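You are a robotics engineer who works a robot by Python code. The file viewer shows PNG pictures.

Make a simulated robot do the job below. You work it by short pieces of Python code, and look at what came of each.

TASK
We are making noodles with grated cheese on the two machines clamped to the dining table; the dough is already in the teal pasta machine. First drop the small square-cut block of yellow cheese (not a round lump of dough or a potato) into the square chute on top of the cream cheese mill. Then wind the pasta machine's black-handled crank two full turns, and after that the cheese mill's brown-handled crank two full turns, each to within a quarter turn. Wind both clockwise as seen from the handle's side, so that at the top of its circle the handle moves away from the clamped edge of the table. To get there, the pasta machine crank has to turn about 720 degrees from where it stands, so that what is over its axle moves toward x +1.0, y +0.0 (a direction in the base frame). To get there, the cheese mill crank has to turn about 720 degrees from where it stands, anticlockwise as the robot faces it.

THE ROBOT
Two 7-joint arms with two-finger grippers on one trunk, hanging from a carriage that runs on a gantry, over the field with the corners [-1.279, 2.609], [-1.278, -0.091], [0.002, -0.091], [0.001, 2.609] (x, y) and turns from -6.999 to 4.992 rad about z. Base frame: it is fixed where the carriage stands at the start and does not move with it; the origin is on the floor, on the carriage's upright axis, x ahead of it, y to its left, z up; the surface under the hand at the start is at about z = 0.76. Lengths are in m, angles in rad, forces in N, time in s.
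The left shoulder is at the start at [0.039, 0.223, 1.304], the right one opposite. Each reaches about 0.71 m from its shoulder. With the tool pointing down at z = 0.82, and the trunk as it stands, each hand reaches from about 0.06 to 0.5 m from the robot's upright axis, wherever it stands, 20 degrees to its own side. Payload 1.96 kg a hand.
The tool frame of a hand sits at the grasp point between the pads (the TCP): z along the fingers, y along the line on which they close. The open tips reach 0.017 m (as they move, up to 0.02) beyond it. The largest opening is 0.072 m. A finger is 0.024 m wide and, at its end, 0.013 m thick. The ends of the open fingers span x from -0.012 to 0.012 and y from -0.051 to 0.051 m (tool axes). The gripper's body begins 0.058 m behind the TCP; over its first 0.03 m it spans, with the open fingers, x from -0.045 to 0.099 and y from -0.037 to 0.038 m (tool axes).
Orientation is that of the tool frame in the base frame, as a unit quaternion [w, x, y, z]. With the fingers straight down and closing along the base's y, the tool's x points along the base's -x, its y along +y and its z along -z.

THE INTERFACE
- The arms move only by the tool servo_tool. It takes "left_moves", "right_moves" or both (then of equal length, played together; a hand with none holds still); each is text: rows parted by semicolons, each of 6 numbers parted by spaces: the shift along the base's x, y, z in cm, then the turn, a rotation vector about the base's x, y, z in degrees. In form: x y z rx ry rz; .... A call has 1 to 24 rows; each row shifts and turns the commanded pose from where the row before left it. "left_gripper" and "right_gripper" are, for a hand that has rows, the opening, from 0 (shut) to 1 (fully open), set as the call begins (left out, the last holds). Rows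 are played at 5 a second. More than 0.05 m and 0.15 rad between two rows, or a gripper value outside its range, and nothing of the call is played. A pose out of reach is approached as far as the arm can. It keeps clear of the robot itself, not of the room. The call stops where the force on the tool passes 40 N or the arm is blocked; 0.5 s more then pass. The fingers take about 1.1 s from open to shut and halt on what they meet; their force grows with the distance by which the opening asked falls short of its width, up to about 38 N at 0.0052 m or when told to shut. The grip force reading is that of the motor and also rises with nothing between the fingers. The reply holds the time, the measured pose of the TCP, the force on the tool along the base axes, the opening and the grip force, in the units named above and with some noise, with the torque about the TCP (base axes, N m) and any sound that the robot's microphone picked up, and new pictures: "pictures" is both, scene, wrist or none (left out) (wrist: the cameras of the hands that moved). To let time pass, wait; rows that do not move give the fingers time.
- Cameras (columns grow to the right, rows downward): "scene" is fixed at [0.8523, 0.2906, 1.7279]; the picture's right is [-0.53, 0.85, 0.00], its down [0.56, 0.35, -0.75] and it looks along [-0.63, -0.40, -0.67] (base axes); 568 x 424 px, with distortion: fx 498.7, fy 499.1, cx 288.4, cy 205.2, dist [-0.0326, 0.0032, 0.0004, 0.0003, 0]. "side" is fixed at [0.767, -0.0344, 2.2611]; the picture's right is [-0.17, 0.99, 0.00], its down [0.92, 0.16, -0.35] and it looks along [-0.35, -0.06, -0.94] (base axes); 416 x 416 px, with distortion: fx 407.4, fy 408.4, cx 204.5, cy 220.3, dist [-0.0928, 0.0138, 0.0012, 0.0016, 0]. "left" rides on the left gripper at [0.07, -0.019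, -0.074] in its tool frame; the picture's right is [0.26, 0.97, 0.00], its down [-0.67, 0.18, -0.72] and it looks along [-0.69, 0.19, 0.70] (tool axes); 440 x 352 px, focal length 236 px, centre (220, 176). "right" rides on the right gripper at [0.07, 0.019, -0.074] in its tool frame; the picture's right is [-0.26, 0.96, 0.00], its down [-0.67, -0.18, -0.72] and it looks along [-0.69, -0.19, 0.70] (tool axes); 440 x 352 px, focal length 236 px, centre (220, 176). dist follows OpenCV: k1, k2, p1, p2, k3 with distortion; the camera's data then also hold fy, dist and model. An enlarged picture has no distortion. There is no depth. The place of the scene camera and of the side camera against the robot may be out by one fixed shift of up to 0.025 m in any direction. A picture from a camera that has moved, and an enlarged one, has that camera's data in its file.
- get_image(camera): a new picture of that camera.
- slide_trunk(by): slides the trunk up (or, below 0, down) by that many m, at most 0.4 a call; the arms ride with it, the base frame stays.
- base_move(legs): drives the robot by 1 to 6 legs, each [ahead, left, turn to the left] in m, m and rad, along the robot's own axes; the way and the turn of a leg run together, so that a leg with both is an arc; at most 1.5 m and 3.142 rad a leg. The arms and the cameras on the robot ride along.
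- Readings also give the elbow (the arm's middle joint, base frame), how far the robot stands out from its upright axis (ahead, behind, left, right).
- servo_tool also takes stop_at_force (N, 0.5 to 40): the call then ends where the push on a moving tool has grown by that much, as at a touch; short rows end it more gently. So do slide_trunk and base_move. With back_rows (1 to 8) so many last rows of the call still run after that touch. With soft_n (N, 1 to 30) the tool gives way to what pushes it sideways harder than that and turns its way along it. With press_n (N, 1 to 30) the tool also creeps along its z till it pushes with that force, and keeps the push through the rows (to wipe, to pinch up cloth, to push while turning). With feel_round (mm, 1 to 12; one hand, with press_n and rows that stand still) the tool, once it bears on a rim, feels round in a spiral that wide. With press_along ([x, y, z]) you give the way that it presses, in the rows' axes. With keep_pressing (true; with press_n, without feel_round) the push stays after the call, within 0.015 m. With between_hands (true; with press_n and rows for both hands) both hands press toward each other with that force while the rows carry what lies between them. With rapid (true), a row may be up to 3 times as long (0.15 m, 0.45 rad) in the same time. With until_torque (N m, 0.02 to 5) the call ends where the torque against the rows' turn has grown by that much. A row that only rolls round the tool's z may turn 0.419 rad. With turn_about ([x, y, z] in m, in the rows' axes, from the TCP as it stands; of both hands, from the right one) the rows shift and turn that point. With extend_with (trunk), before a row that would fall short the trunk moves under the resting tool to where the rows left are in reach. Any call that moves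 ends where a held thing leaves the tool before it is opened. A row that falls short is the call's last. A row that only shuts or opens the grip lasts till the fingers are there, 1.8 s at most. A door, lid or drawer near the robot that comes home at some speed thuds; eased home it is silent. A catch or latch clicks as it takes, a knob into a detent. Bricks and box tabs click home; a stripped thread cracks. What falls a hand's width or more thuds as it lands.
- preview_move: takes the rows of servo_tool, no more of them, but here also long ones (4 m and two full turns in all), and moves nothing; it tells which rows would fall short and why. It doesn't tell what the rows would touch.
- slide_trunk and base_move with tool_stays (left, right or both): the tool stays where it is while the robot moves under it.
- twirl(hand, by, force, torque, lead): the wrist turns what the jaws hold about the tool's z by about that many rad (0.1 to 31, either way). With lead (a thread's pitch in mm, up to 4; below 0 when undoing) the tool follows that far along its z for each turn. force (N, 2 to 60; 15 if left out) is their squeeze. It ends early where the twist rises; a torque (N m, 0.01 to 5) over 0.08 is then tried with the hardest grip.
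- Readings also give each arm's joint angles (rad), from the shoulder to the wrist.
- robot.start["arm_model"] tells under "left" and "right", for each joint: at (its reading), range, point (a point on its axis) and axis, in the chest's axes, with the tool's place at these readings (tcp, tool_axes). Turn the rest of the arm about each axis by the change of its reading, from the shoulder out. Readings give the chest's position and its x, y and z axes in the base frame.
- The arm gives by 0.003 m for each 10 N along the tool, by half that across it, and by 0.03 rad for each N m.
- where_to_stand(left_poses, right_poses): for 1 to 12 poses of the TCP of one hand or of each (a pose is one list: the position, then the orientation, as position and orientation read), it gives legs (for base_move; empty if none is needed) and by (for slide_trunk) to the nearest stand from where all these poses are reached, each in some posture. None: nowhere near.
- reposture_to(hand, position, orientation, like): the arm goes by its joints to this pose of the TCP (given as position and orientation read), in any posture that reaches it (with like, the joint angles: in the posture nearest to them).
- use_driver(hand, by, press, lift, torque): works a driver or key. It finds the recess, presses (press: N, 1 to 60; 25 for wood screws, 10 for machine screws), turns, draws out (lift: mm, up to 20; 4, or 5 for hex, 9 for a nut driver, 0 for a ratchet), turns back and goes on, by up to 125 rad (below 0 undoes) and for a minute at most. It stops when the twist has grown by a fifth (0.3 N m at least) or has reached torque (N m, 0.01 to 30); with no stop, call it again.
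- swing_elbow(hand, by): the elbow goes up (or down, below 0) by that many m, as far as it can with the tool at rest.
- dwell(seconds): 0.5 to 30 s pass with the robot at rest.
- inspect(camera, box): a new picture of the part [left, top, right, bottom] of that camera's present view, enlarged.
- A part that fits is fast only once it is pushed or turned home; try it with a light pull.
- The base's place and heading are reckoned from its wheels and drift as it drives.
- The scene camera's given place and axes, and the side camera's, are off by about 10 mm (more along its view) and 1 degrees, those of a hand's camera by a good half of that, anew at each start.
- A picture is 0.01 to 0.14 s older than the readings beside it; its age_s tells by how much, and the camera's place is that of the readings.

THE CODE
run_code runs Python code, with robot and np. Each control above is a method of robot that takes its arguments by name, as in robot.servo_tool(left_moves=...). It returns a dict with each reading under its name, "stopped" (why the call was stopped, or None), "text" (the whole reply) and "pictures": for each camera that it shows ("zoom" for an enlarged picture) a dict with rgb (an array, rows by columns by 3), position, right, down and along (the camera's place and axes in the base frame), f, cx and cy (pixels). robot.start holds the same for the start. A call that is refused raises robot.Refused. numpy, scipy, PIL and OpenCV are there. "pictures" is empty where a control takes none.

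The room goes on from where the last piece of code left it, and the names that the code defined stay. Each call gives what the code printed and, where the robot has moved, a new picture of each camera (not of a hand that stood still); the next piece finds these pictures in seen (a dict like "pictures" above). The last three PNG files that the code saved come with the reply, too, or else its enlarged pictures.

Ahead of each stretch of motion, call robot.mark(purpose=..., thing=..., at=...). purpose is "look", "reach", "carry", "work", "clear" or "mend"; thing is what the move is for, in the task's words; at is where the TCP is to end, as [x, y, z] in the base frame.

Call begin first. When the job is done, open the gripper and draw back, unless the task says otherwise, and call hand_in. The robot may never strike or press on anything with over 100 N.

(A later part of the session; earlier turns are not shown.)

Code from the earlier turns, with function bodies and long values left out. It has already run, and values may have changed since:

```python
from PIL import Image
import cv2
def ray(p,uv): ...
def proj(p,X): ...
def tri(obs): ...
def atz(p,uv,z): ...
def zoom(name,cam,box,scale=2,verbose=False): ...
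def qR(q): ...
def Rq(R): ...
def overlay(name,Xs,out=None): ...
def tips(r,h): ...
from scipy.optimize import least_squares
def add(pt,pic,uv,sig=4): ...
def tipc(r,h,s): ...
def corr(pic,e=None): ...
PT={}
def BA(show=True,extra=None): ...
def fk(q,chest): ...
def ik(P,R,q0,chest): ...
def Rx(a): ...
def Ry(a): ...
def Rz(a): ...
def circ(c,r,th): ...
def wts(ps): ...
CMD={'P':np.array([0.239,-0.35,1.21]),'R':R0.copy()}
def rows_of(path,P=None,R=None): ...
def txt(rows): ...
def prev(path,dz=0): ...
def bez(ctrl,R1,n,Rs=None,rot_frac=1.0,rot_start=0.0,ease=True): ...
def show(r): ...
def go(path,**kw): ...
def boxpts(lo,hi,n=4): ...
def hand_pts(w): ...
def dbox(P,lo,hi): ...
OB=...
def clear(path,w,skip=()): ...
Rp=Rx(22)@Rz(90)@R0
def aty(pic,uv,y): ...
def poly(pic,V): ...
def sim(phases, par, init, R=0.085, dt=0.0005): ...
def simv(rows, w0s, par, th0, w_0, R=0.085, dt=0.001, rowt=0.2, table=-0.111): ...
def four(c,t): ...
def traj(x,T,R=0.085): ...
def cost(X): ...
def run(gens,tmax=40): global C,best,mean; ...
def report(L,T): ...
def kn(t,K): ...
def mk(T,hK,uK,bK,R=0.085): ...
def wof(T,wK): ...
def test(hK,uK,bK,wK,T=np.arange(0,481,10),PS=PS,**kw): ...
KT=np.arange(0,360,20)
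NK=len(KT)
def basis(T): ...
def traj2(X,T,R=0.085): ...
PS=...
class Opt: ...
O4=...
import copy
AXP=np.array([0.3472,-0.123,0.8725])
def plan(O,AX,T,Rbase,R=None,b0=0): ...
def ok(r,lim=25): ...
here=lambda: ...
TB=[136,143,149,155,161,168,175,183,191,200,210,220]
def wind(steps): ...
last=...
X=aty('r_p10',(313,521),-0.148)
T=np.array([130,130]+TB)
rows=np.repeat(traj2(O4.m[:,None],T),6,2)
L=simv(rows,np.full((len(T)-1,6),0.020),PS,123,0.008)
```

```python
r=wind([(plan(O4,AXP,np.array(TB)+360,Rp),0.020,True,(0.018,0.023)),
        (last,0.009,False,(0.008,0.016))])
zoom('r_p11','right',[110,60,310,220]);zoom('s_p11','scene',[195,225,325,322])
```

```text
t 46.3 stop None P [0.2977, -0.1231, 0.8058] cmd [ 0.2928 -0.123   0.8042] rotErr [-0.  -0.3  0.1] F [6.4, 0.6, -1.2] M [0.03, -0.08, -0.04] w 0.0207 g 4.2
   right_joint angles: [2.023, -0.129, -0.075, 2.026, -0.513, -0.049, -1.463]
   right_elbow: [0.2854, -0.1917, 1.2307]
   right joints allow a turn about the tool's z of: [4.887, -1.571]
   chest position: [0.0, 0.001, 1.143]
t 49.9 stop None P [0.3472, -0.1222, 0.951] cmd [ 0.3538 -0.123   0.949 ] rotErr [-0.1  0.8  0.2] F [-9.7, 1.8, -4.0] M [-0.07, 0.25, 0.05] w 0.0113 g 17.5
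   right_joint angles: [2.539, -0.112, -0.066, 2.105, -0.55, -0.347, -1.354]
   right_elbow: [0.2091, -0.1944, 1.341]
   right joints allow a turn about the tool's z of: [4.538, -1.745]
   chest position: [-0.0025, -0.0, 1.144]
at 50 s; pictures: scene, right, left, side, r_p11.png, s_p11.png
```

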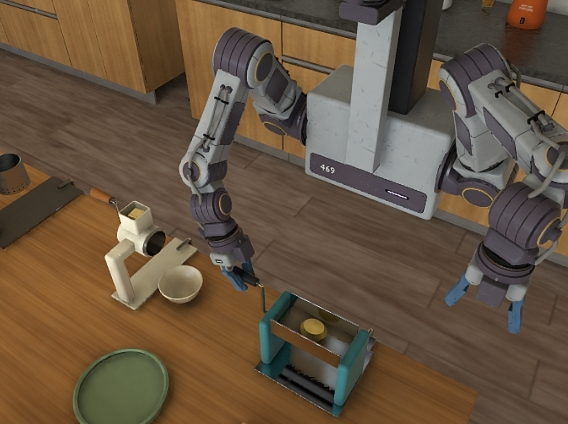

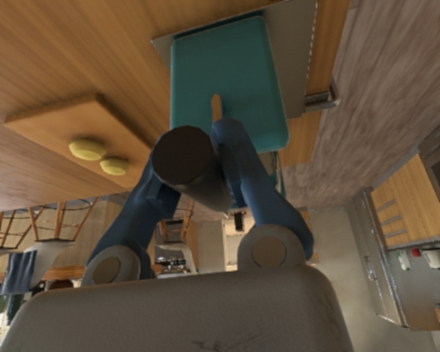

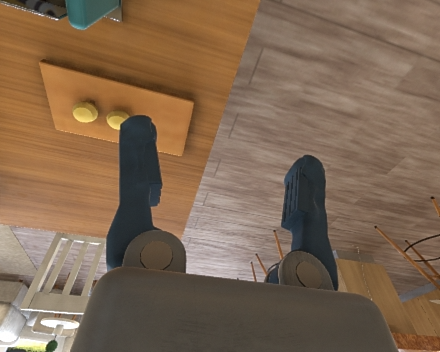

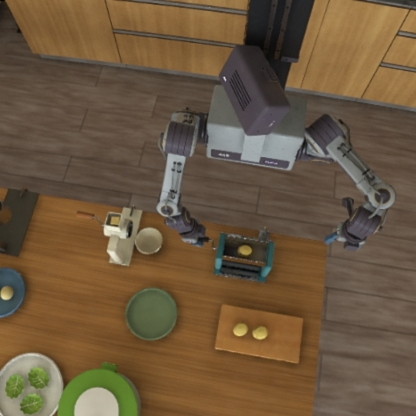

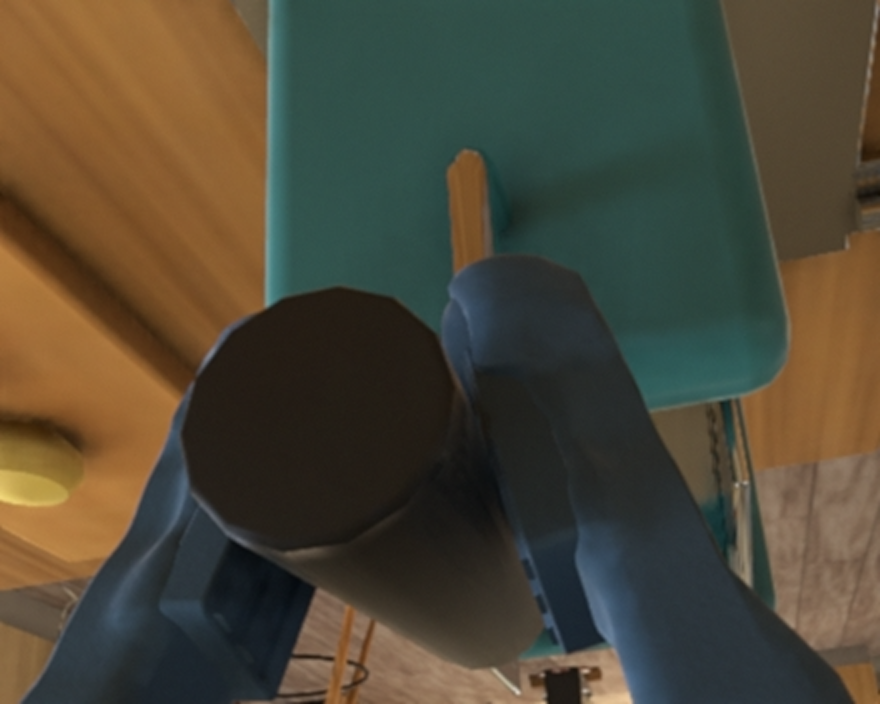

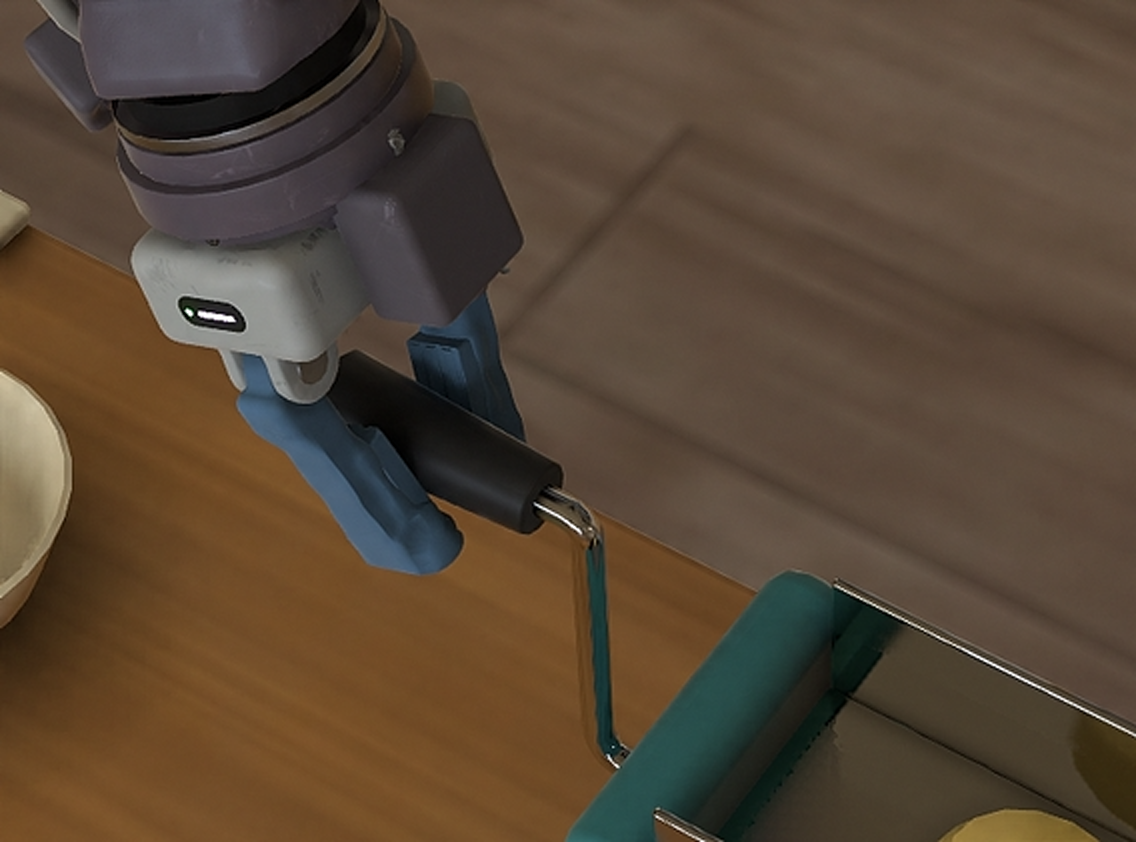

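```python
r8=r
PSm=np.array([(0.9,0.45,0.05,0,0,1600,0),(1.1,0.3,0.05,0.002,0.002,1800,0.0003),(0.75,0.62,0.08,-0.002,0.002,1500,-0.0003),(0.8,0.62,0.08,0.002,-0.002,1400,0),(1.0,0.5,0.1,-0.002,-0.002,1800,0.0002),(0.8,0.2,0.03,0,0,1500,-0.0003)]).T
OM=Opt([50,120,340],[0,10,23],[(0,6),(40,-4),(60,-3),(80,2),(100,7),(120,12),(160,12),(200,12),(240,12),(300,11),(340,9)],[(0,-6),(40,-8),(60,-6),(80,-1),(100,2),(120,4),(140,8),(180,7),(220,5),(260,3),(300,1),(340,-4)],[(0,-2),(40,-13),(80,-30),(110,-42),(130,-40),(180,-18),(240,0),(300,3)],R=0.075,table=-0.144,PS=PSm,bmin=-44,bmax=6)
OM.run(45)
L=OM.simu(OM.m[:,None],0.2);report(L[:42],OM.T[1:])
for n in('m_hin','m_hout','m_bend','m_ax'):print(n,PT[n].round(4))
for pic in ('r_mc','r_mc2','r_mill2'):
    p=corr(pic);im=p['rgb'].copy();h=PT['m_hin']
    Ln=[PT['m_hout'],[h[0],-0.478,h[2]],[h[0],-0.478,h[2]-0.075],[h[0],-0.46,h[2]-0.075]]
    cv2.polylines(im,[np.array([proj(p,x) for x in Ln]).round().astype(np.int32)],False,(255,0,0),1);Image.fromarray(im).save('o_'+pic+'.png')
```

```text
41 20.3 
h [ 7.  5.  1. -0.  3.  7. 11. 11. 10.  7.  6.  6.  6.  6.  6.  6.  8. 10.] 
u [ -2.  -7. -10.  -9.  -2.   3.   5.   7.   6.   5.   6.   4.   1.  -0.   0.   2.   2.   1.] 
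b [ -8. -10. -12. -18. -20. -19. -17. -15. -13. -10.  -9.  -7.  -6.  -4.  -5.  -6.  -7.  -9.] w [-2.9  9.6 26.7]
10 th 4..10 h 4..9 w 27 Fmax [7. 5. 9. 9. 8. 3.] F0 [-7.  1.] clr 186 g [2. 2. 4. 3. 3. 1.]
20 th 16..22 h 2..6 w 27 Fmax [ 7.  6. 10. 10.  9.  3.] F0 [-7.  2.] clr 185 g [3. 3. 4. 4. 3. 1.]
30 th 27..33 h -0..4 w 27 Fmax [ 8.  9. 10. 10.  9.  4.] F0 [-8. -0.] clr 181 g [4. 5. 4. 5. 3. 2.]
40 th 38..43 h -2..2 w 27 Fmax [ 9. 13. 11. 12.  9.  7.] F0 [-10.  -1.] clr 175 g [5. 7. 5. 5. 4. 4.]
50 th 48..53 h -4..-0 w 27 Fmax [10. 15. 11. 13. 10.  8.] F0 [-11.   0.] clr 166 g [5. 8. 5. 6. 4. 4.]
60 th 57..62 h -5..-2 w 18 Fmax [15. 20. 15. 16. 14. 13.] F0 [-17.   4.] clr 157 g [38. 38. 38. 38. 38. 38.]
70 th 65..70 h -4..0 w 18 Fmax [16. 20. 15. 17. 16. 13.] F0 [-11.   8.] clr 146 g [38. 38. 38. 38. 38. 38.]
80 th 75..80 h -2..2 w 17 Fmax [14. 18. 14. 16. 14. 11.] F0 [-5. 11.] clr 132 g [38. 38. 38. 38. 38. 38.]
90 th 86..90 h -0..4 w 16 Fmax [12. 14. 13. 14. 14.  8.] F0 [ 0. 11.] clr 117 g [38. 38. 38. 38. 38. 38.]
100 th 97..101 h 2..6 w 15 Fmax [11. 12. 13. 13. 14.  7.] F0 [ 3. 11.] clr 101 g [38. 38. 38. 38. 38. 38.]
110 th 108..112 h 3..7 w 14 Fmax [11. 11. 14. 13. 15.  7.] F0 [ 3. 11.] clr 86 g [38. 38. 38. 38. 38. 38.]
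120 th 118..122 h 5..9 w 13 Fmax [11. 12. 14. 13. 14.  8.] F0 [ 5. 10.] clr 72 g [38. 38. 38. 38. 38. 38.]
130 th 129..133 h 7..11 w 13 Fmax [11. 11. 13. 13. 14.  7.] F0 [7. 6.] clr 58 g [22. 30. 17. 14. 16. 19.]
140 th 139..143 h 8..13 w 12 Fmax [ 9. 10. 13. 10. 12.  5.] F0 [8. 3.] clr 48 g [17. 26. 12.  9. 11. 14.]
150 th 149..153 h 10..14 w 11 Fmax [ 9.  9. 14. 10. 12.  6.] F0 [9. 1.] clr 39 g [13. 21.  7.  4.  6.  9.]
160 th 158..162 h 11..16 w 11 Fmax [10. 10. 15. 11. 13.  7.] F0 [ 9. -3.] clr 33 g [ 8. 17.  5.  4.  4.  5.]
170 th 167..172 h 13..17 w 10 Fmax [13. 15. 17. 14. 17.  8.] F0 [ 9. -9.] clr 29 g [ 4. 13.  5.  4.  4.  4.]
180 th 177..183 h 12..16 w 10 Fmax [14. 19. 17. 16. 17.  9.] F0 [  8. -10.] clr 29 g [5. 9. 6. 4. 4. 5.]
190 th 188..194 h 12..15 w 10 Fmax [14. 19. 16. 16. 14.  9.] F0 [  7. -10.] clr 29 g [ 6. 10.  7.  4.  4.  6.]
200 th 199..204 h 12..15 w 10 Fmax [13. 18. 15. 13. 12.  8.] F0 [ 6. -9.] clr 32 g [ 6. 11.  7.  4.  3.  5.]
210 th 209..214 h 12..15 w 10 Fmax [11. 16. 13. 12. 11.  7.] F0 [ 5. -9.] clr 36 g [ 6. 11.  7.  6.  3.  5.]
220 th 218..224 h 11..15 w 11 Fmax [10. 15. 12. 12. 10.  6.] F0 [ 4. -9.] clr 42 g [ 7. 12.  8.  8.  3.  5.]
230 th 227..233 h 11..15 w 11 Fmax [10. 14. 12. 13.  9.  6.] F0 [ 3. -9.] clr 50 g [ 8. 13.  9. 10.  3.  5.]
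240 th 236..243 h 11..15 w 11 Fmax [10. 14. 12. 14.  9.  6.] F0 [  2. -10.] clr 59 g [ 9. 13. 10. 13.  4.  6.]
250 th 245..253 h 10..15 w 11 Fmax [10. 13. 12. 14. 10.  5.] F0 [  1. -10.] clr 69 g [10. 14. 11. 16.  5.  6.]
260 th 253..263 h 9..14 w 11 Fmax [10. 13. 12. 15. 10.  5.] F0 [  0. -10.] clr 81 g [11. 12. 13. 20.  5.  6.]
270 th 263..275 h 8..15 w 11 Fmax [10. 11. 13. 16. 11.  5.] F0 [ 3. -9.] clr 93 g [10.  9. 13. 23.  5.  4.]
280 th 272..286 h 7..15 w 11 Fmax [10.  8. 14. 16. 12.  5.] F0 [  6. -10.] clr 105 g [ 7.  5. 13. 25.  4.  2.]
290 th 282..296 h 7..15 w 11 Fmax [11. 10. 15. 16. 14.  8.] F0 [  7. -12.] clr 118 g [ 8.  4. 16. 24.  6.  3.]
300 th 292..305 h 7..15 w 11 Fmax [12. 14. 15. 15. 16.  9.] F0 [  2. -13.] clr 131 g [11.  4. 20. 24.  8.  5.]
310 th 300..312 h 6..14 w 12 Fmax [13. 15. 15. 16. 16.  9.] F0 [ -1. -13.] clr 143 g [15.  8. 24. 27. 12.  8.]
320 th 310..320 h 5..13 w 12 Fmax [13. 15. 15. 17. 16.  9.] F0 [ -6. -12.] clr 154 g [18. 12. 28. 26. 16. 10.]
330 th 320..328 h 6..12 w 12 Fmax [13. 14. 15. 16. 14.  8.] F0 [-8. -9.] clr 163 g [17. 15. 25. 20. 20. 10.]
340 th 331..338 h 7..11 w 12 Fmax [12. 13. 15. 15. 14.  7.] F0 [-9. -7.] clr 170 g [15. 16. 21. 15. 17.  9.]
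350 th 341..348 h 5..9 w 25 Fmax [11. 12. 14. 14. 14.  6.] F0 [-6. -2.] clr 177 g [-15. -15. -10. -15. -13. -21.]
360 th 352..359 h 3..7 w 27 Fmax [ 7.  5. 11. 12. 11.  3.] F0 [-7.  1.] clr 183 g [3. 2. 4. 4. 4. 1.]
370 th 364..370 h 2..6 w 27 Fmax [ 8.  5. 12. 12. 11.  4.] F0 [-7.  4.] clr 188 g [3. 2. 4. 4. 3. 1.]
380 th 376..382 h 2..5 w 27 Fmax [ 8.  6. 11. 11. 10.  4.] F0 [-7.  2.] clr 186 g [3. 3. 4. 4. 3. 1.]
390 th 387..393 h -0..3 w 27 Fmax [ 7.  9. 10. 10.  9.  4.] F0 [-8.  0.] clr 181 g [3. 5. 4. 4. 3. 2.]
400 th 398..403 h -2..1 w 27 Fmax [ 9. 13. 11. 11.  9.  7.] F0 [-10.  -1.] clr 175 g [5. 7. 5. 5. 4. 4.]
410 th 408..413 h -4..-1 w 27 Fmax [10. 15. 11. 12. 10.  8.] F0 [-11.   0.] clr 166 g [5. 8. 5. 5. 4. 4.]
420 th 417..422 h -5..-2 w 19 Fmax [15. 20. 15. 16. 14. 13.] F0 [-18.   5.] clr 157 g [38. 38. 38. 38. 38. 38.]
m_hin [ 0.3411 -0.4914  0.98  ]
m_hout [ 0.3414 -0.5511  0.9794]
m_bend [ 0.3408 -0.479   0.9792]
m_ax [ 0.3411 -0.4781  0.9061]
at 50 s; pictures: o_r_mc.png, o_r_mc2.png, o_r_mill2.png
```

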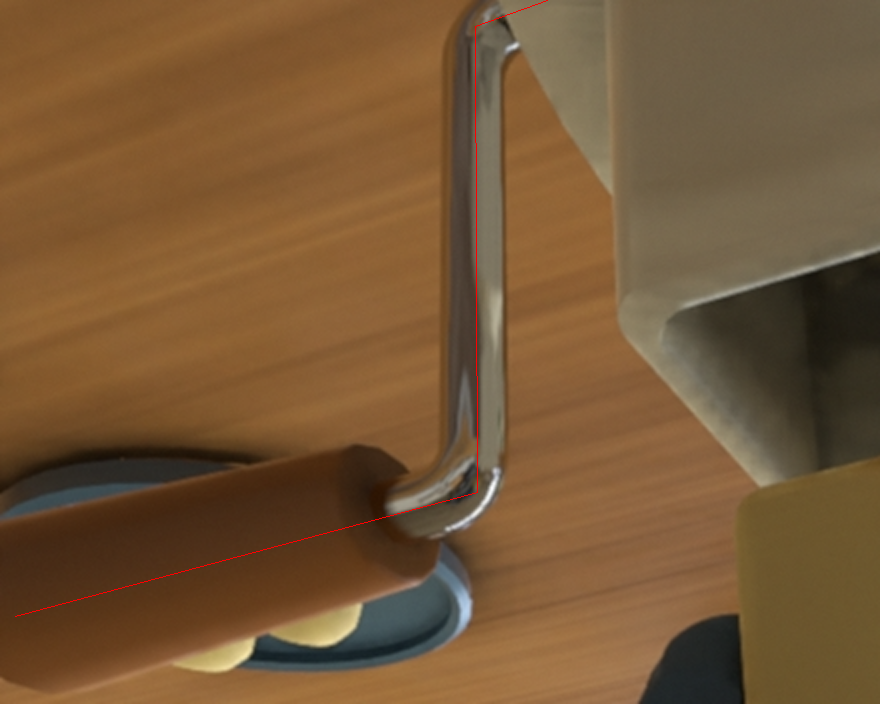

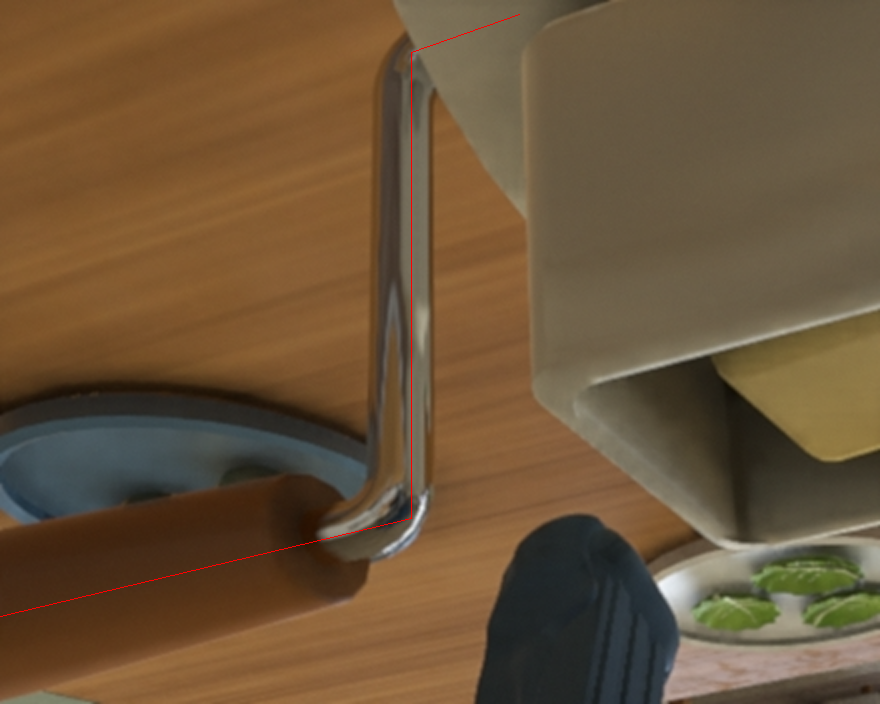

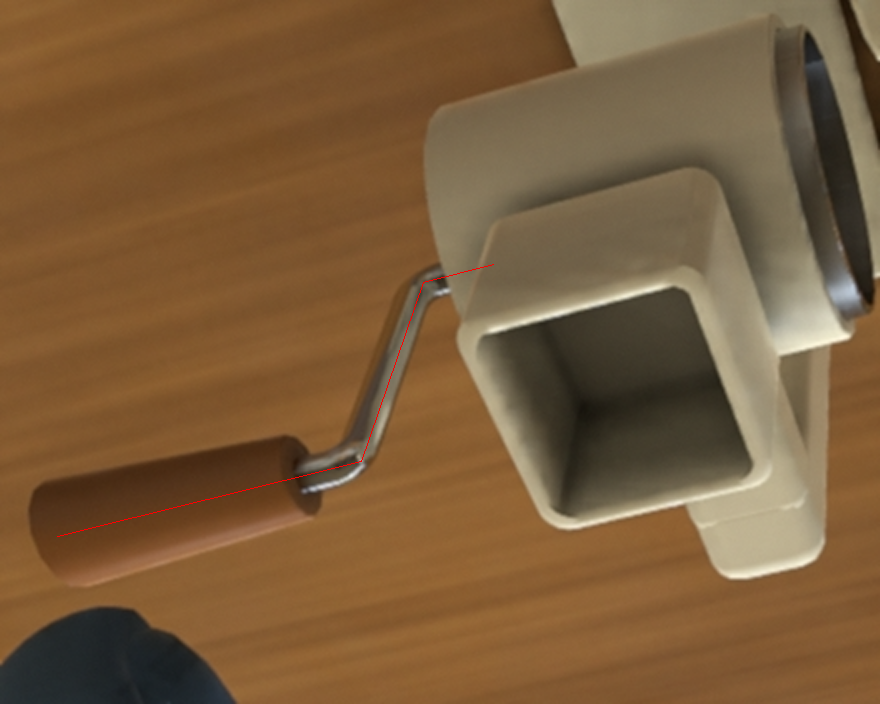

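```python
AXM=np.array([0.3415,-0.524,0.905]);B0=-30
mp=plan(OM,AXM,np.arange(0,361,20),Rp,b0=B0)
RM0=mp[0][1]
b=np.radians(-41)
GM=circ(AXM,0.075,0)+0.002*np.array([np.sin(b),0,np.cos(b)])
preM=GM-0.055*RM0[:,2];print(GM,preM)
OB['mhandle']=([.329,-.552,.967],[.354,-.474,.993]);OB['chute']=([.312,-.45,.92],[.37,-.392,.985]);OB['maxle']=([.337,-.483,.9],[.346,-.46,.91])
print(clear(mp,0.027,skip=('mhandle',)))
save=dict(CMD)
p0=(np.array([0.3475,-0.123,0.951]),CMD['R'])
CMD['P']=p0[0]
path=[p0]+bez([[0.348,-0.155,1.10],[0.29,-0.53,1.10],preM],RM0,19,rot_start=0.12,rot_frac=0.95)
CMD.update(save)
c=clear(path[1:],0.045);print(c,max(np.linalg.norm(x[:3]) for x in rows_of(path)))
pv=prev(path[4::5]+mp);print(pv)
if pv.startswith('every') and min(c.values())>0.005:
    robot.mark(purpose='clear',thing="pasta machine's black-handled crank",at=[float(v) for v in p0[0]])
    r=go(path[:1],right_gripper=0.65)
    robot.mark(purpose='reach',thing="cheese mill's brown-handled crank",at=[float(v) for v in GM])
    r=go(path[1:])
    zoom('r_m5','right',[110,0,330,176]);zoom('s_m5','scene',[54,155,184,252]);zoom('s_p12','scene',[222,258,316,328])
```

```text
[ 0.34018788 -0.524       0.98150942] [ 0.3066968  -0.54460336  1.01996522]
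{'fing-drum': 0.035, 'fing-maxle': 0.042, 'body-drum': 0.034, 'body-maxle': 0.021, 'fing-table': 0.025}
{'fing-phandle': 0.007, 'body-phandle': 0.046, 'cam-phandle': 0.049, 'fing-mhandle': 0.024} 3.3411941022837346
every row is in reach
t 50.9 stop None P [0.3468, -0.1227, 0.9511] cmd [ 0.3475 -0.123   0.951 ] rotErr [-0.1  0.1  0.2] F [-1.4, 0.0, 0.1] M [0.02, 0.01, 0.0] w 0.047 g 0.0
   right_joint angles: [2.546, -0.117, -0.066, 2.126, -0.546, -0.326, -1.363]
   right_elbow: [0.2083, -0.1921, 1.3399]
   right joints allow a turn about the tool's z of: [4.538, -1.571]
   chest position: [-0.0004, -0.0, 1.1437]
t 55.2 stop None P [0.3061, -0.5456, 1.0172] cmd [ 0.3067 -0.5446  1.02  ] rotErr [ 0.1  0.3 -0. ] F [-0.3, 0.8, -0.2] M [0.0, -0.03, -0.03] w 0.047 g 0.0
   right_joint angles: [2.779, 0.883, -1.189, 1.368, -1.204, -0.691, -2.161]
   right_elbow: [0.1022, -0.4389, 1.2769]
   right joints allow a turn about the tool's z of: [5.236, -0.873]
   chest position: [-0.0005, -0.0, 1.1441]
at 55 s; pictures: scene, right, side, r_m5.png, s_m5.png, s_p12.png
```

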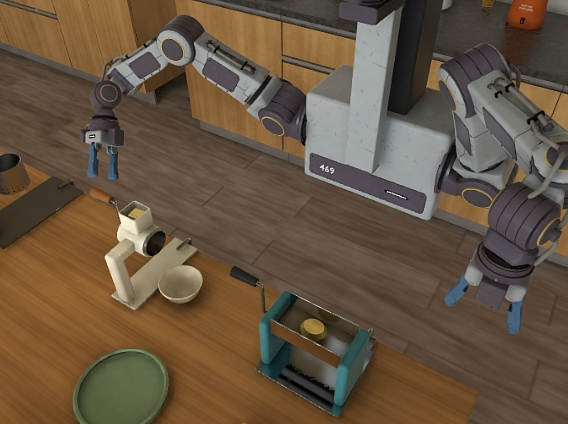

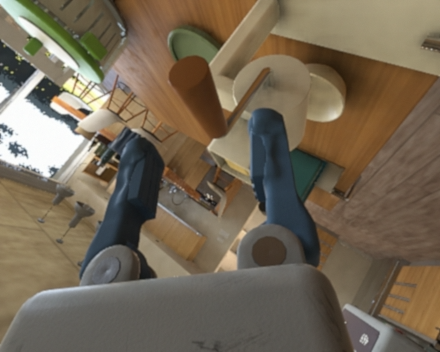

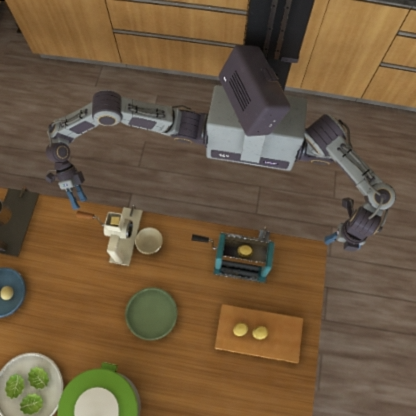

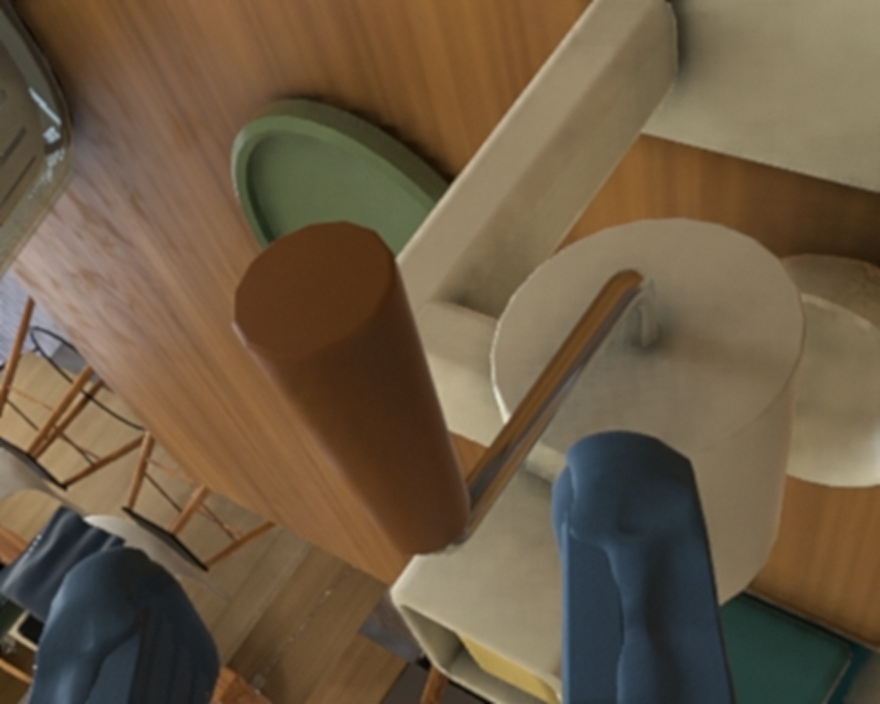

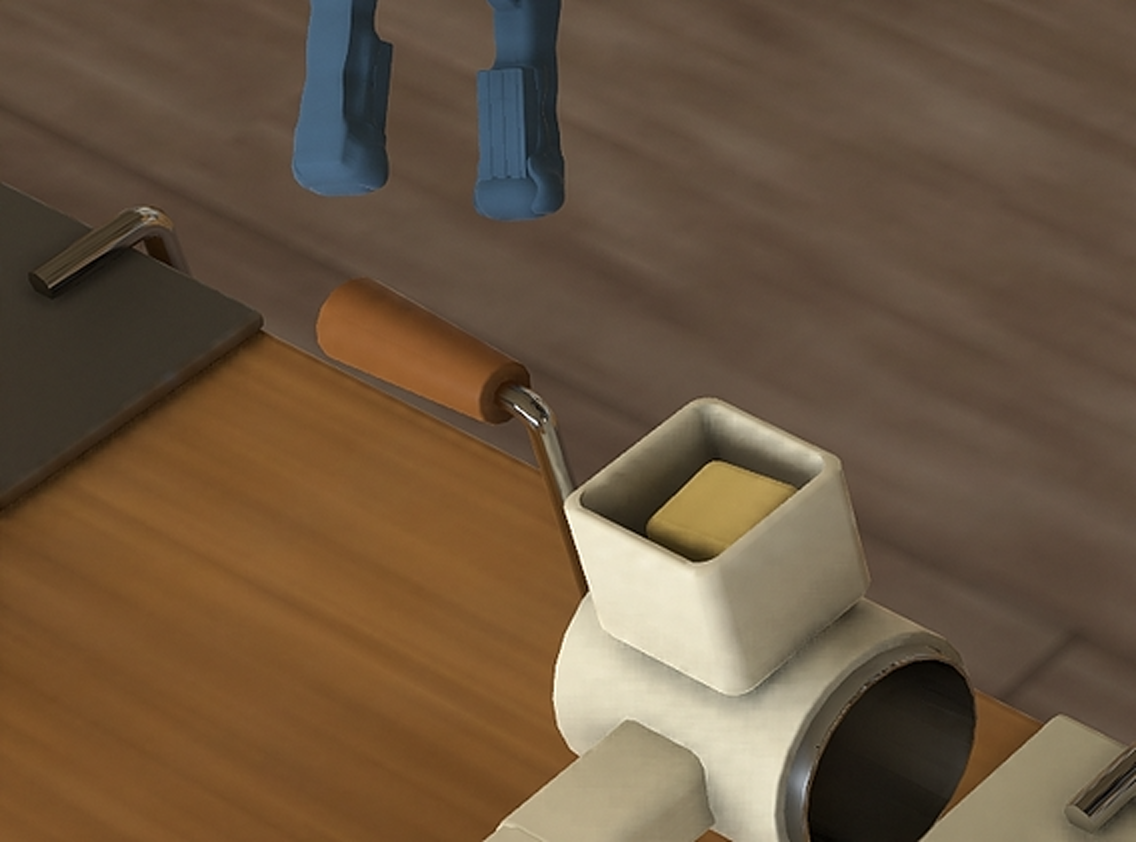

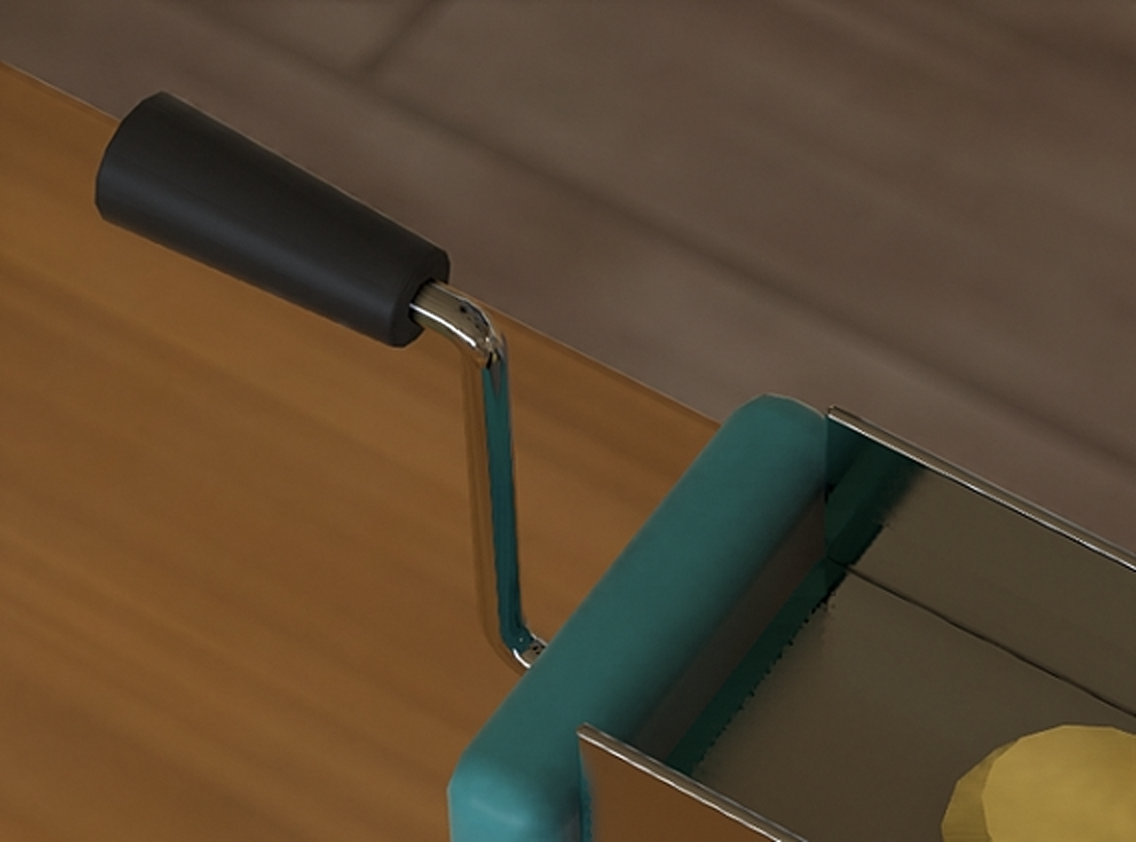

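```python
r9=r
print(aty('r_m5',(316,291),-0.5505),aty('r_m5',(627,284),-0.478),aty('r_m5',(425,512),-0.4914))
add('m_hout','r_m5',(316,291),8);add('m_ax','r_m5',(627,284),6);add('m_hin','r_m5',(425,512),10)
BA(False)
for n in('m_hin','m_hout','m_bend','m_ax'):print(n,PT[n].round(4))
P=np.array([aty('r_m5',v,PT['m_hout'][1]) for v in [(346,222),(376,232),(394,256),(311,225),(277,239),(249,264),(234,295),(234,326)]])[:,[0,2]]
print(least_squares(lambda x:np.linalg.norm(P-x[:2],axis=1)-x[2],[*P.mean(0),0.012]).x)
T=np.r_[30,30,np.arange(35,126,10),np.arange(130,200,10)]
rows=np.repeat(traj2(OM.m[:,None],T,0.075),6,2)
bb=rows[0,2];rows[0,0]=0.075*0.5+0.002*np.sin(bb);rows[0,1]=0.075*0.866+0.002*np.cos(bb);rows[1]=rows[0]
W=np.where(T[:-1]<120,0,0.0096)[:,None]*np.ones(6)
report(simv(rows,W,PSm,30,0.02,R=0.075,table=-0.144),T[1:])
```

```text
[ 0.34224995 -0.5505      0.98129386] [ 0.34456081 -0.478       0.90735714] [ 0.34460504 -0.4914      0.9797156 ]
s [ 7.3  1.  12.1] [-0.17  0.11  0.17]
d [ 5.5 -9.6 -5. ] [-0.29 -0.23 -0.38]
r [ 9.3  4.2 -5.1] [-0.2  -0.07  0.08]
l [ 0.  0. -0.] [0. 0. 0.]
m_hin [ 0.3416 -0.4908  0.981 ]
m_hout [ 0.3419 -0.5497  0.9811]
m_bend [ 0.3412 -0.4782  0.9804]
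m_ax [ 0.3419 -0.4777  0.9073]
[0.3422977  0.98132309 0.0117471 ]
30 th 28..31 h -3..1 w 17 Fmax [0. 4. 1. 2. 2. 0.] F0 [ 0. -0.] clr 184 g [38. 38. 38. 38. 38. 38.]
35 th 34..37 h -3..1 w 17 Fmax [14. 18. 14. 15. 15. 11.] F0 [-18.   0.] clr 179 g [38. 38. 38. 38. 38. 38.]
45 th 41..44 h -1..3 w 16 Fmax [19. 24. 18. 20. 20. 16.] F0 [-21.  -1.] clr 172 g [38. 38. 38. 38. 38. 38.]
55 th 48..51 h 1..5 w 15 Fmax [20. 26. 19. 21. 21. 18.] F0 [-21.   1.] clr 163 g [38. 38. 38. 38. 38. 38.]
65 th 56..59 h 3..7 w 14 Fmax [20. 26. 19. 21. 20. 17.] F0 [-16.   6.] clr 153 g [38. 38. 38. 38. 38. 38.]
75 th 65..68 h 5..9 w 13 Fmax [17. 22. 16. 18. 17. 14.] F0 [-7. 10.] clr 140 g [38. 38. 38. 38. 38. 38.]
85 th 76..79 h 7..11 w 11 Fmax [13. 15. 13. 15. 15.  9.] F0 [ 1. 12.] clr 126 g [38. 38. 38. 38. 38. 38.]
95 th 87..89 h 8..13 w 10 Fmax [13. 12. 15. 14. 18.  9.] F0 [ 7. 12.] clr 110 g [38. 38. 38. 38. 38. 38.]
105 th 98..100 h 10..14 w 9 Fmax [14. 12. 16. 14. 20. 11.] F0 [10. 10.] clr 94 g [38. 38. 38. 38. 38. 38.]
115 th 108..111 h 12..16 w 7 Fmax [15. 13. 17. 15. 21. 12.] F0 [12.  8.] clr 79 g [38. 38. 38. 38. 37. 38.]
125 th 119..122 h 14..18 w 5 Fmax [16. 15. 18. 15. 22. 13.] F0 [15.  5.] clr 64 g [38. 38. 38. 31. 29. 33.]
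130 th 126..129 h 15..19 w 10 Fmax [16. 14. 18. 14. 21. 13.] F0 [14. -2.] clr 55 g [4. 5. 6. 3. 5. 3.]
140 th 135..139 h 16..21 w 10 Fmax [17. 17. 19. 14. 23. 15.] F0 [16. -6.] clr 44 g [5. 5. 7. 5. 6. 4.]
150 th 144..150 h 17..22 w 10 Fmax [19. 20. 21. 17. 25. 16.] F0 [ 16. -10.] clr 34 g [5. 5. 6. 5. 6. 3.]
160 th 154..162 h 13..23 w 10 Fmax [22. 24. 24. 19. 29. 13.] F0 [ 15. -14.] clr 27 g [5. 5. 6. 5. 6. 2.]
170 th 164..172 h 13..22 w 10 Fmax [22. 24. 24. 23. 29.  8.] F0 [10. -9.] clr 26 g [4. 6. 5. 5. 4. 4.]
180 th 177..183 h 12..17 w 10 Fmax [15. 19. 18. 22. 19.  9.] F0 [  8. -10.] clr 26 g [5. 9. 6. 4. 4. 6.]
190 th 188..194 h 12..15 w 10 Fmax [14. 19. 16. 16. 14.  9.] F0 [  7. -10.] clr 29 g [ 6. 10.  7.  4.  4.  6.]
at 55 s; pictures: none, as the robot has not moved
```

```python
AXM=np.array([0.3425,-0.5235,0.9068])
GM=circ(AXM,0.075,0)-0.001*np.array([np.sin(b),0,np.cos(b)])
robot.mark(purpose='reach',thing="cheese mill's brown-handled crank",at=[float(v) for v in GM])
r=go(bez([GM],RM0,5))
pm=lambda T:plan(OM,AXM,list(T),Rp,b0=B0)
err=np.array(r['right_position'])-GM;print(err)
if ok(r,4) and np.linalg.norm(err)<0.0025:
    robot.mark(purpose='work',thing="cheese mill's brown-handled crank",at=[0.345,-0.5235,0.976])
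    r=wind([(pm([3,11,20]),0.026,True,(0.022,0.03)),(pm(range(30,91,10)),0.0,True,(0.006,0.018))])
zoom('r_m6','right',[110,60,310,220]);zoom('s_m6','scene',[44,170,174,267])
```

```text
t 56.7 stop None P [0.3437, -0.5246, 0.9812] cmd [ 0.3432 -0.5235  0.981 ] rotErr [ 0.1  0.2 -0.2] F [-0.3, 1.0, 1.2] M [0.02, 0.0, -0.02] w 0.047 g 0.1
   right_joint angles: [2.595, 0.88, -0.991, 1.414, -1.094, -0.565, -2.222]
   right_elbow: [0.1291, -0.4391, 1.2638]
   right joints allow a turn about the tool's z of: [5.411, -0.873]
   chest position: [-0.0005, -0.0, 1.144]
[ 0.00054394 -0.0011      0.00015471]
t 58.7 stop None P [0.3714, -0.5239, 0.98] cmd [ 0.3755 -0.5235  0.9846] rotErr [-0.   0.9  0. ] F [-7.2, -1.1, -8.0] M [-0.08, 0.07, 0.03] w 0.0274 g 5.2
   right_joint angles: [2.541, 0.925, -0.862, 1.33, -1.061, -0.546, -2.208]
   right_elbow: [0.1334, -0.4415, 1.2475]
   right joints allow a turn about the tool's z of: [5.585, -1.047]
   chest position: [-0.0031, 0.0012, 1.143]
t 61.6 stop None P [0.4243, -0.5234, 0.8997] cmd [ 0.422  -0.5235  0.8957] rotErr [0.4 0.1 0.2] F [4.2, -1.4, 7.4] M [0.18, 0.34, 0.14] w 0.0088 g 38.1
   right_joint angles: [1.976, 1.098, -0.218, 1.019, -0.911, -0.55, -2.269]
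   right_elbow: [0.1538, -0.458, 1.1603]
   right joints allow a turn about the tool's z of: [6.109, -1.222]
   chest position: [0.0007, -0.0008, 1.144]
at 62 s; pictures: scene, right, side, r_m6.png, s_m6.png
```

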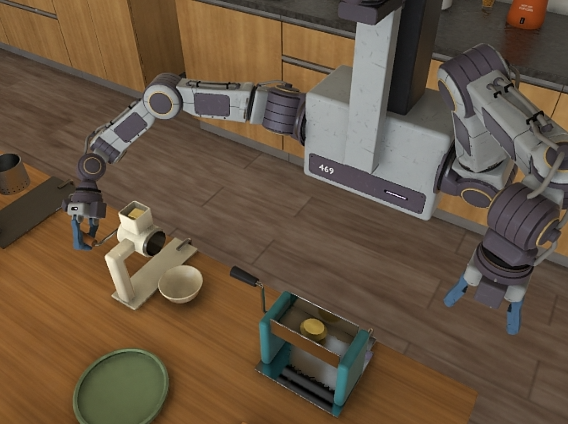

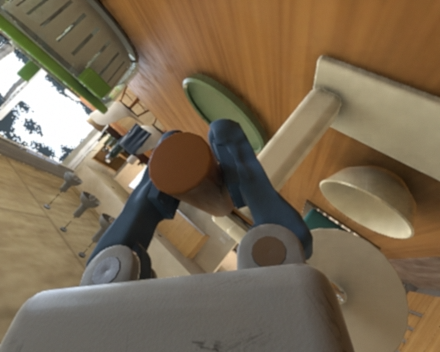

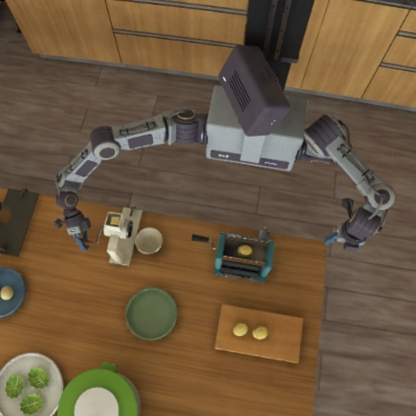

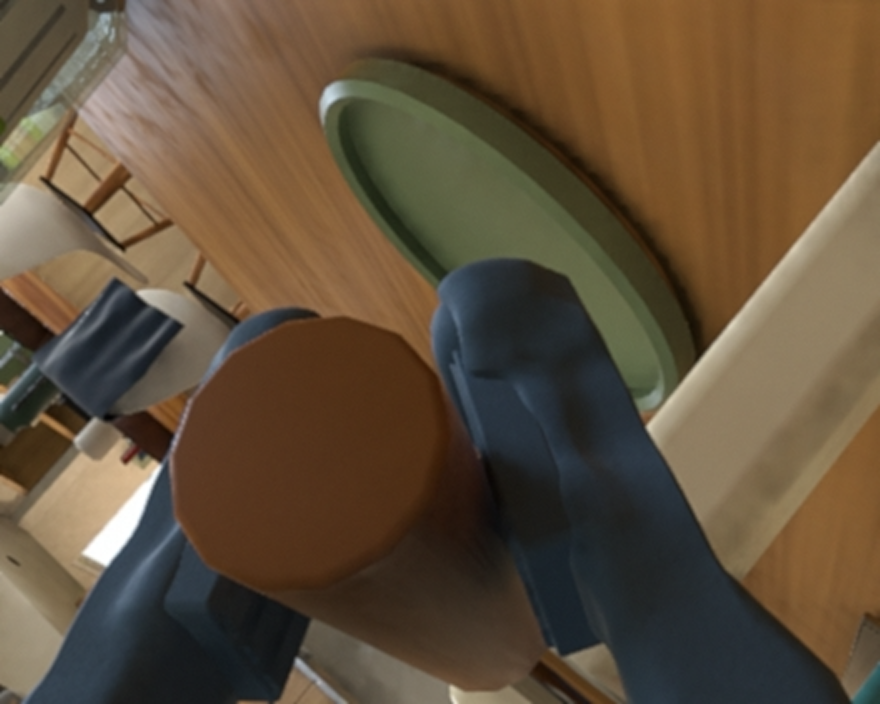

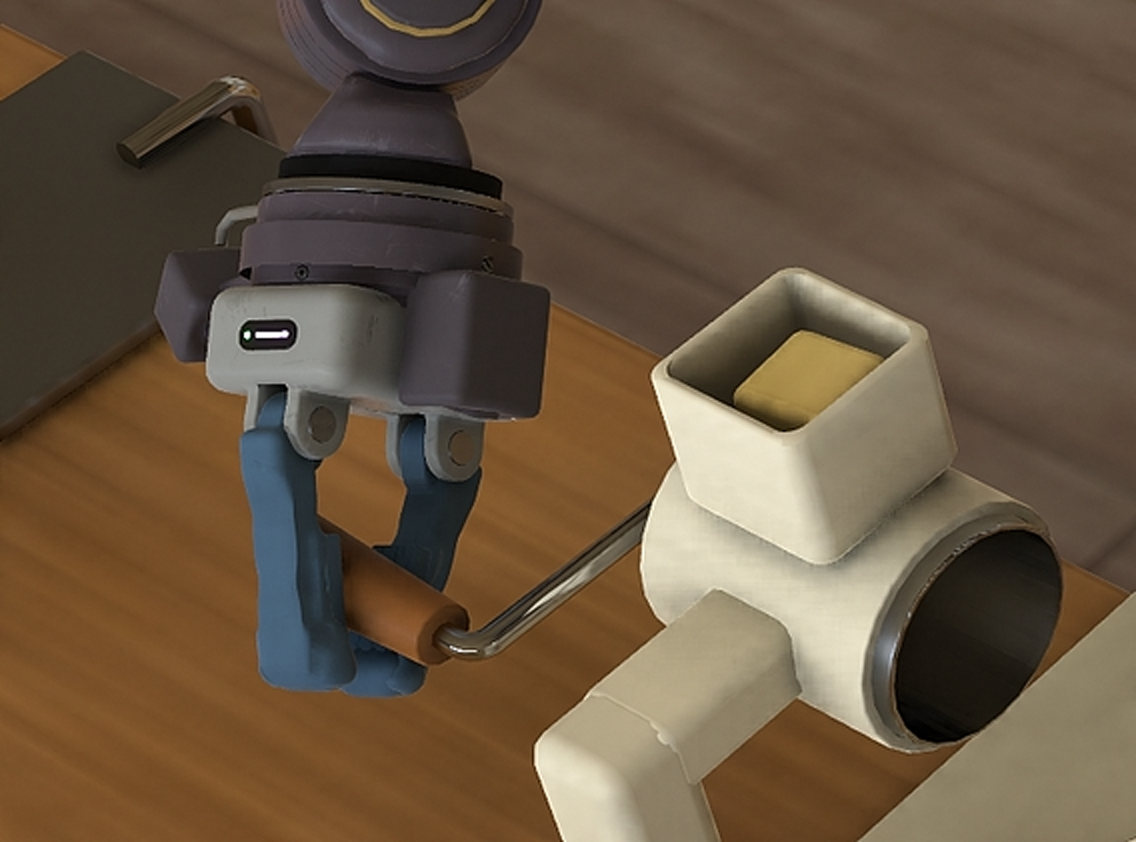

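```python
X=aty('r_m6',(310,453),-0.5497);d=X-np.array(r['right_position']);print(np.degrees(np.arctan2(X[0]-AXM[0],X[2]-AXM[2])),np.hypot(X[0]-AXM[0],X[2]-AXM[2]),Ry(47)@d)
simv.__code__=simv.__code__.replace(co_consts=tuple(0.012 if (isinstance(c,float) and c==0.0105) else c for c in simv.__code__.co_consts))
T=np.arange(120,561,10)
def variant(dh,db,w):
    O=copy.deepcopy(OM)
    O.m[:NK]+=dh*kn(KT,[(20,0),(100,0),(120,0.2),(160,1),(320,1)])
    O.m[2*NK:3*NK]+=db*kn(KT,[(0,0),(120,0),(140,0.7),(160,1),(180,0.8),(240,0)])
    O.m[3*NK+1]=w;return O
for dh,db,w in [(0,0,9.6),(3,0,6.5),(3,-10,7.5),(2,-12,9.6),(3,-16,9.6)]:
    O=variant(dh,db,w)
    rows=np.repeat(traj2(O.m[:,None],T,0.075),6,2);rows[0,0]+=0.003;rows[0,1]+=0.002
    L=simv(rows,(O.m[3*NK+O.idx(T)]/1000)[:,None]*np.ones(6),PSm,120,0.009,R=0.075,table=-0.144)
    print(dh,db,w,'F',L[:22,5].max(0).round(),'h',L[:22,1].min(0).round(),L[:22,1].max(0).round(),L[0,1].round(),'next',L[22:,5].max(0).round(),L[35,2].round())
```

```text
89.43514161823818 0.07220026825479146 [-0.00083622 -0.0263      0.01235099]
0 0 9.6 F [18. 19. 20. 26. 22. 12.] h [ 9. 10.  3. -1.  9. 10.] [17. 15. 15. 20. 19. 16.] [12. 10. 10. 14. 14. 13.] next [16. 21. 20. 24. 19. 13.] [13. 15. 10. 11. 11. 12.]
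3 0 6.5 F [16. 21. 18. 18. 19. 10.] h [12. 10. 10. 13. 14. 13.] [18. 20. 17. 21. 21. 17.] [12. 10. 11. 14. 14. 13.] next [16. 21. 18. 17. 16. 13.] [12. 13. 10. 11. 11. 11.]
3 -10 7.5 F [14. 17. 17. 17. 17. 10.] h [13. 11.  9. 11. 13. 13.] [20. 18. 18. 22. 21. 17.] [13. 11. 11. 15. 14. 13.] next [16. 21. 16. 17. 16. 13.] [13. 13. 10. 11. 11. 11.]
2 -12 9.6 F [15. 14. 17. 28. 18. 11.] h [ 9. 11.  3. -1.  9. 11.] [18. 16. 17. 21. 20. 16.] [13. 11. 11. 15. 15. 14.] next [16. 21. 17. 26. 16. 13.] [13. 15. 10. 11. 11. 12.]
3 -16 9.6 F [14. 13. 18. 29. 17. 10.] h [ 9. 12.  3. -1.  9. 11.] [19. 17. 17. 23. 21. 17.] [14. 12. 12. 15. 15. 14.] next [16. 21. 16. 26. 16. 13.] [13. 14. 10. 11. 11. 12.]
at 62 s; pictures: none, as the robot has not moved
```

```python
OM2=variant(3,-10,7.5)
pm=lambda T:plan(OM2,AXM,list(T),Rp,b0=B0)
pv=prev(pm(range(100,461,20)));print(pv,clear(pm(range(0,360,10)),0.01,skip=('mhandle',)))
if pv.startswith('every'):
    r=wind([(pm([93]+list(range(100,311,10))),0.0075,False,(0.005,0.014))])
zoom('r_m7','right',[110,60,310,220]);zoom('s_m7','scene',[64,150,194,247])
```

```text
every row is in reach {'fing-drum': 0.035, 'body-drum': 0.034, 'body-maxle': 0.021, 'fing-table': 0.03, 'cam-table': 0.047, 'fing-maxle': 0.044}
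t 63.4 stop stopped in row 5 (right hand): the held thing left the tool; the commanded pose is now the measured one P [0.4125, -0.5223, 0.8518] cmd [ 0.2914 -0.5235  0.9454] rotErr [ -0.1 -14.5   0. ] F [2.0, -0.8, -2.8] M [-0.03, -0.04, 0.0] w 0.0081 g 1.8
   right_joint angles: [1.524, 1.175, 0.185, 0.892, -0.988, -0.476, -2.374]
   right_elbow: [0.1448, -0.4597, 1.111]
   right joints allow a turn about the tool's z of: [6.109, -1.396]
   chest position: [-0.0006, 0.0001, 1.1425]
   stopped in row 5 (right hand): the held thing left the tool; the commanded pose is now the measured one
HALT
at 63 s; pictures: scene, right, side, r_m7.png, s_m7.png
```

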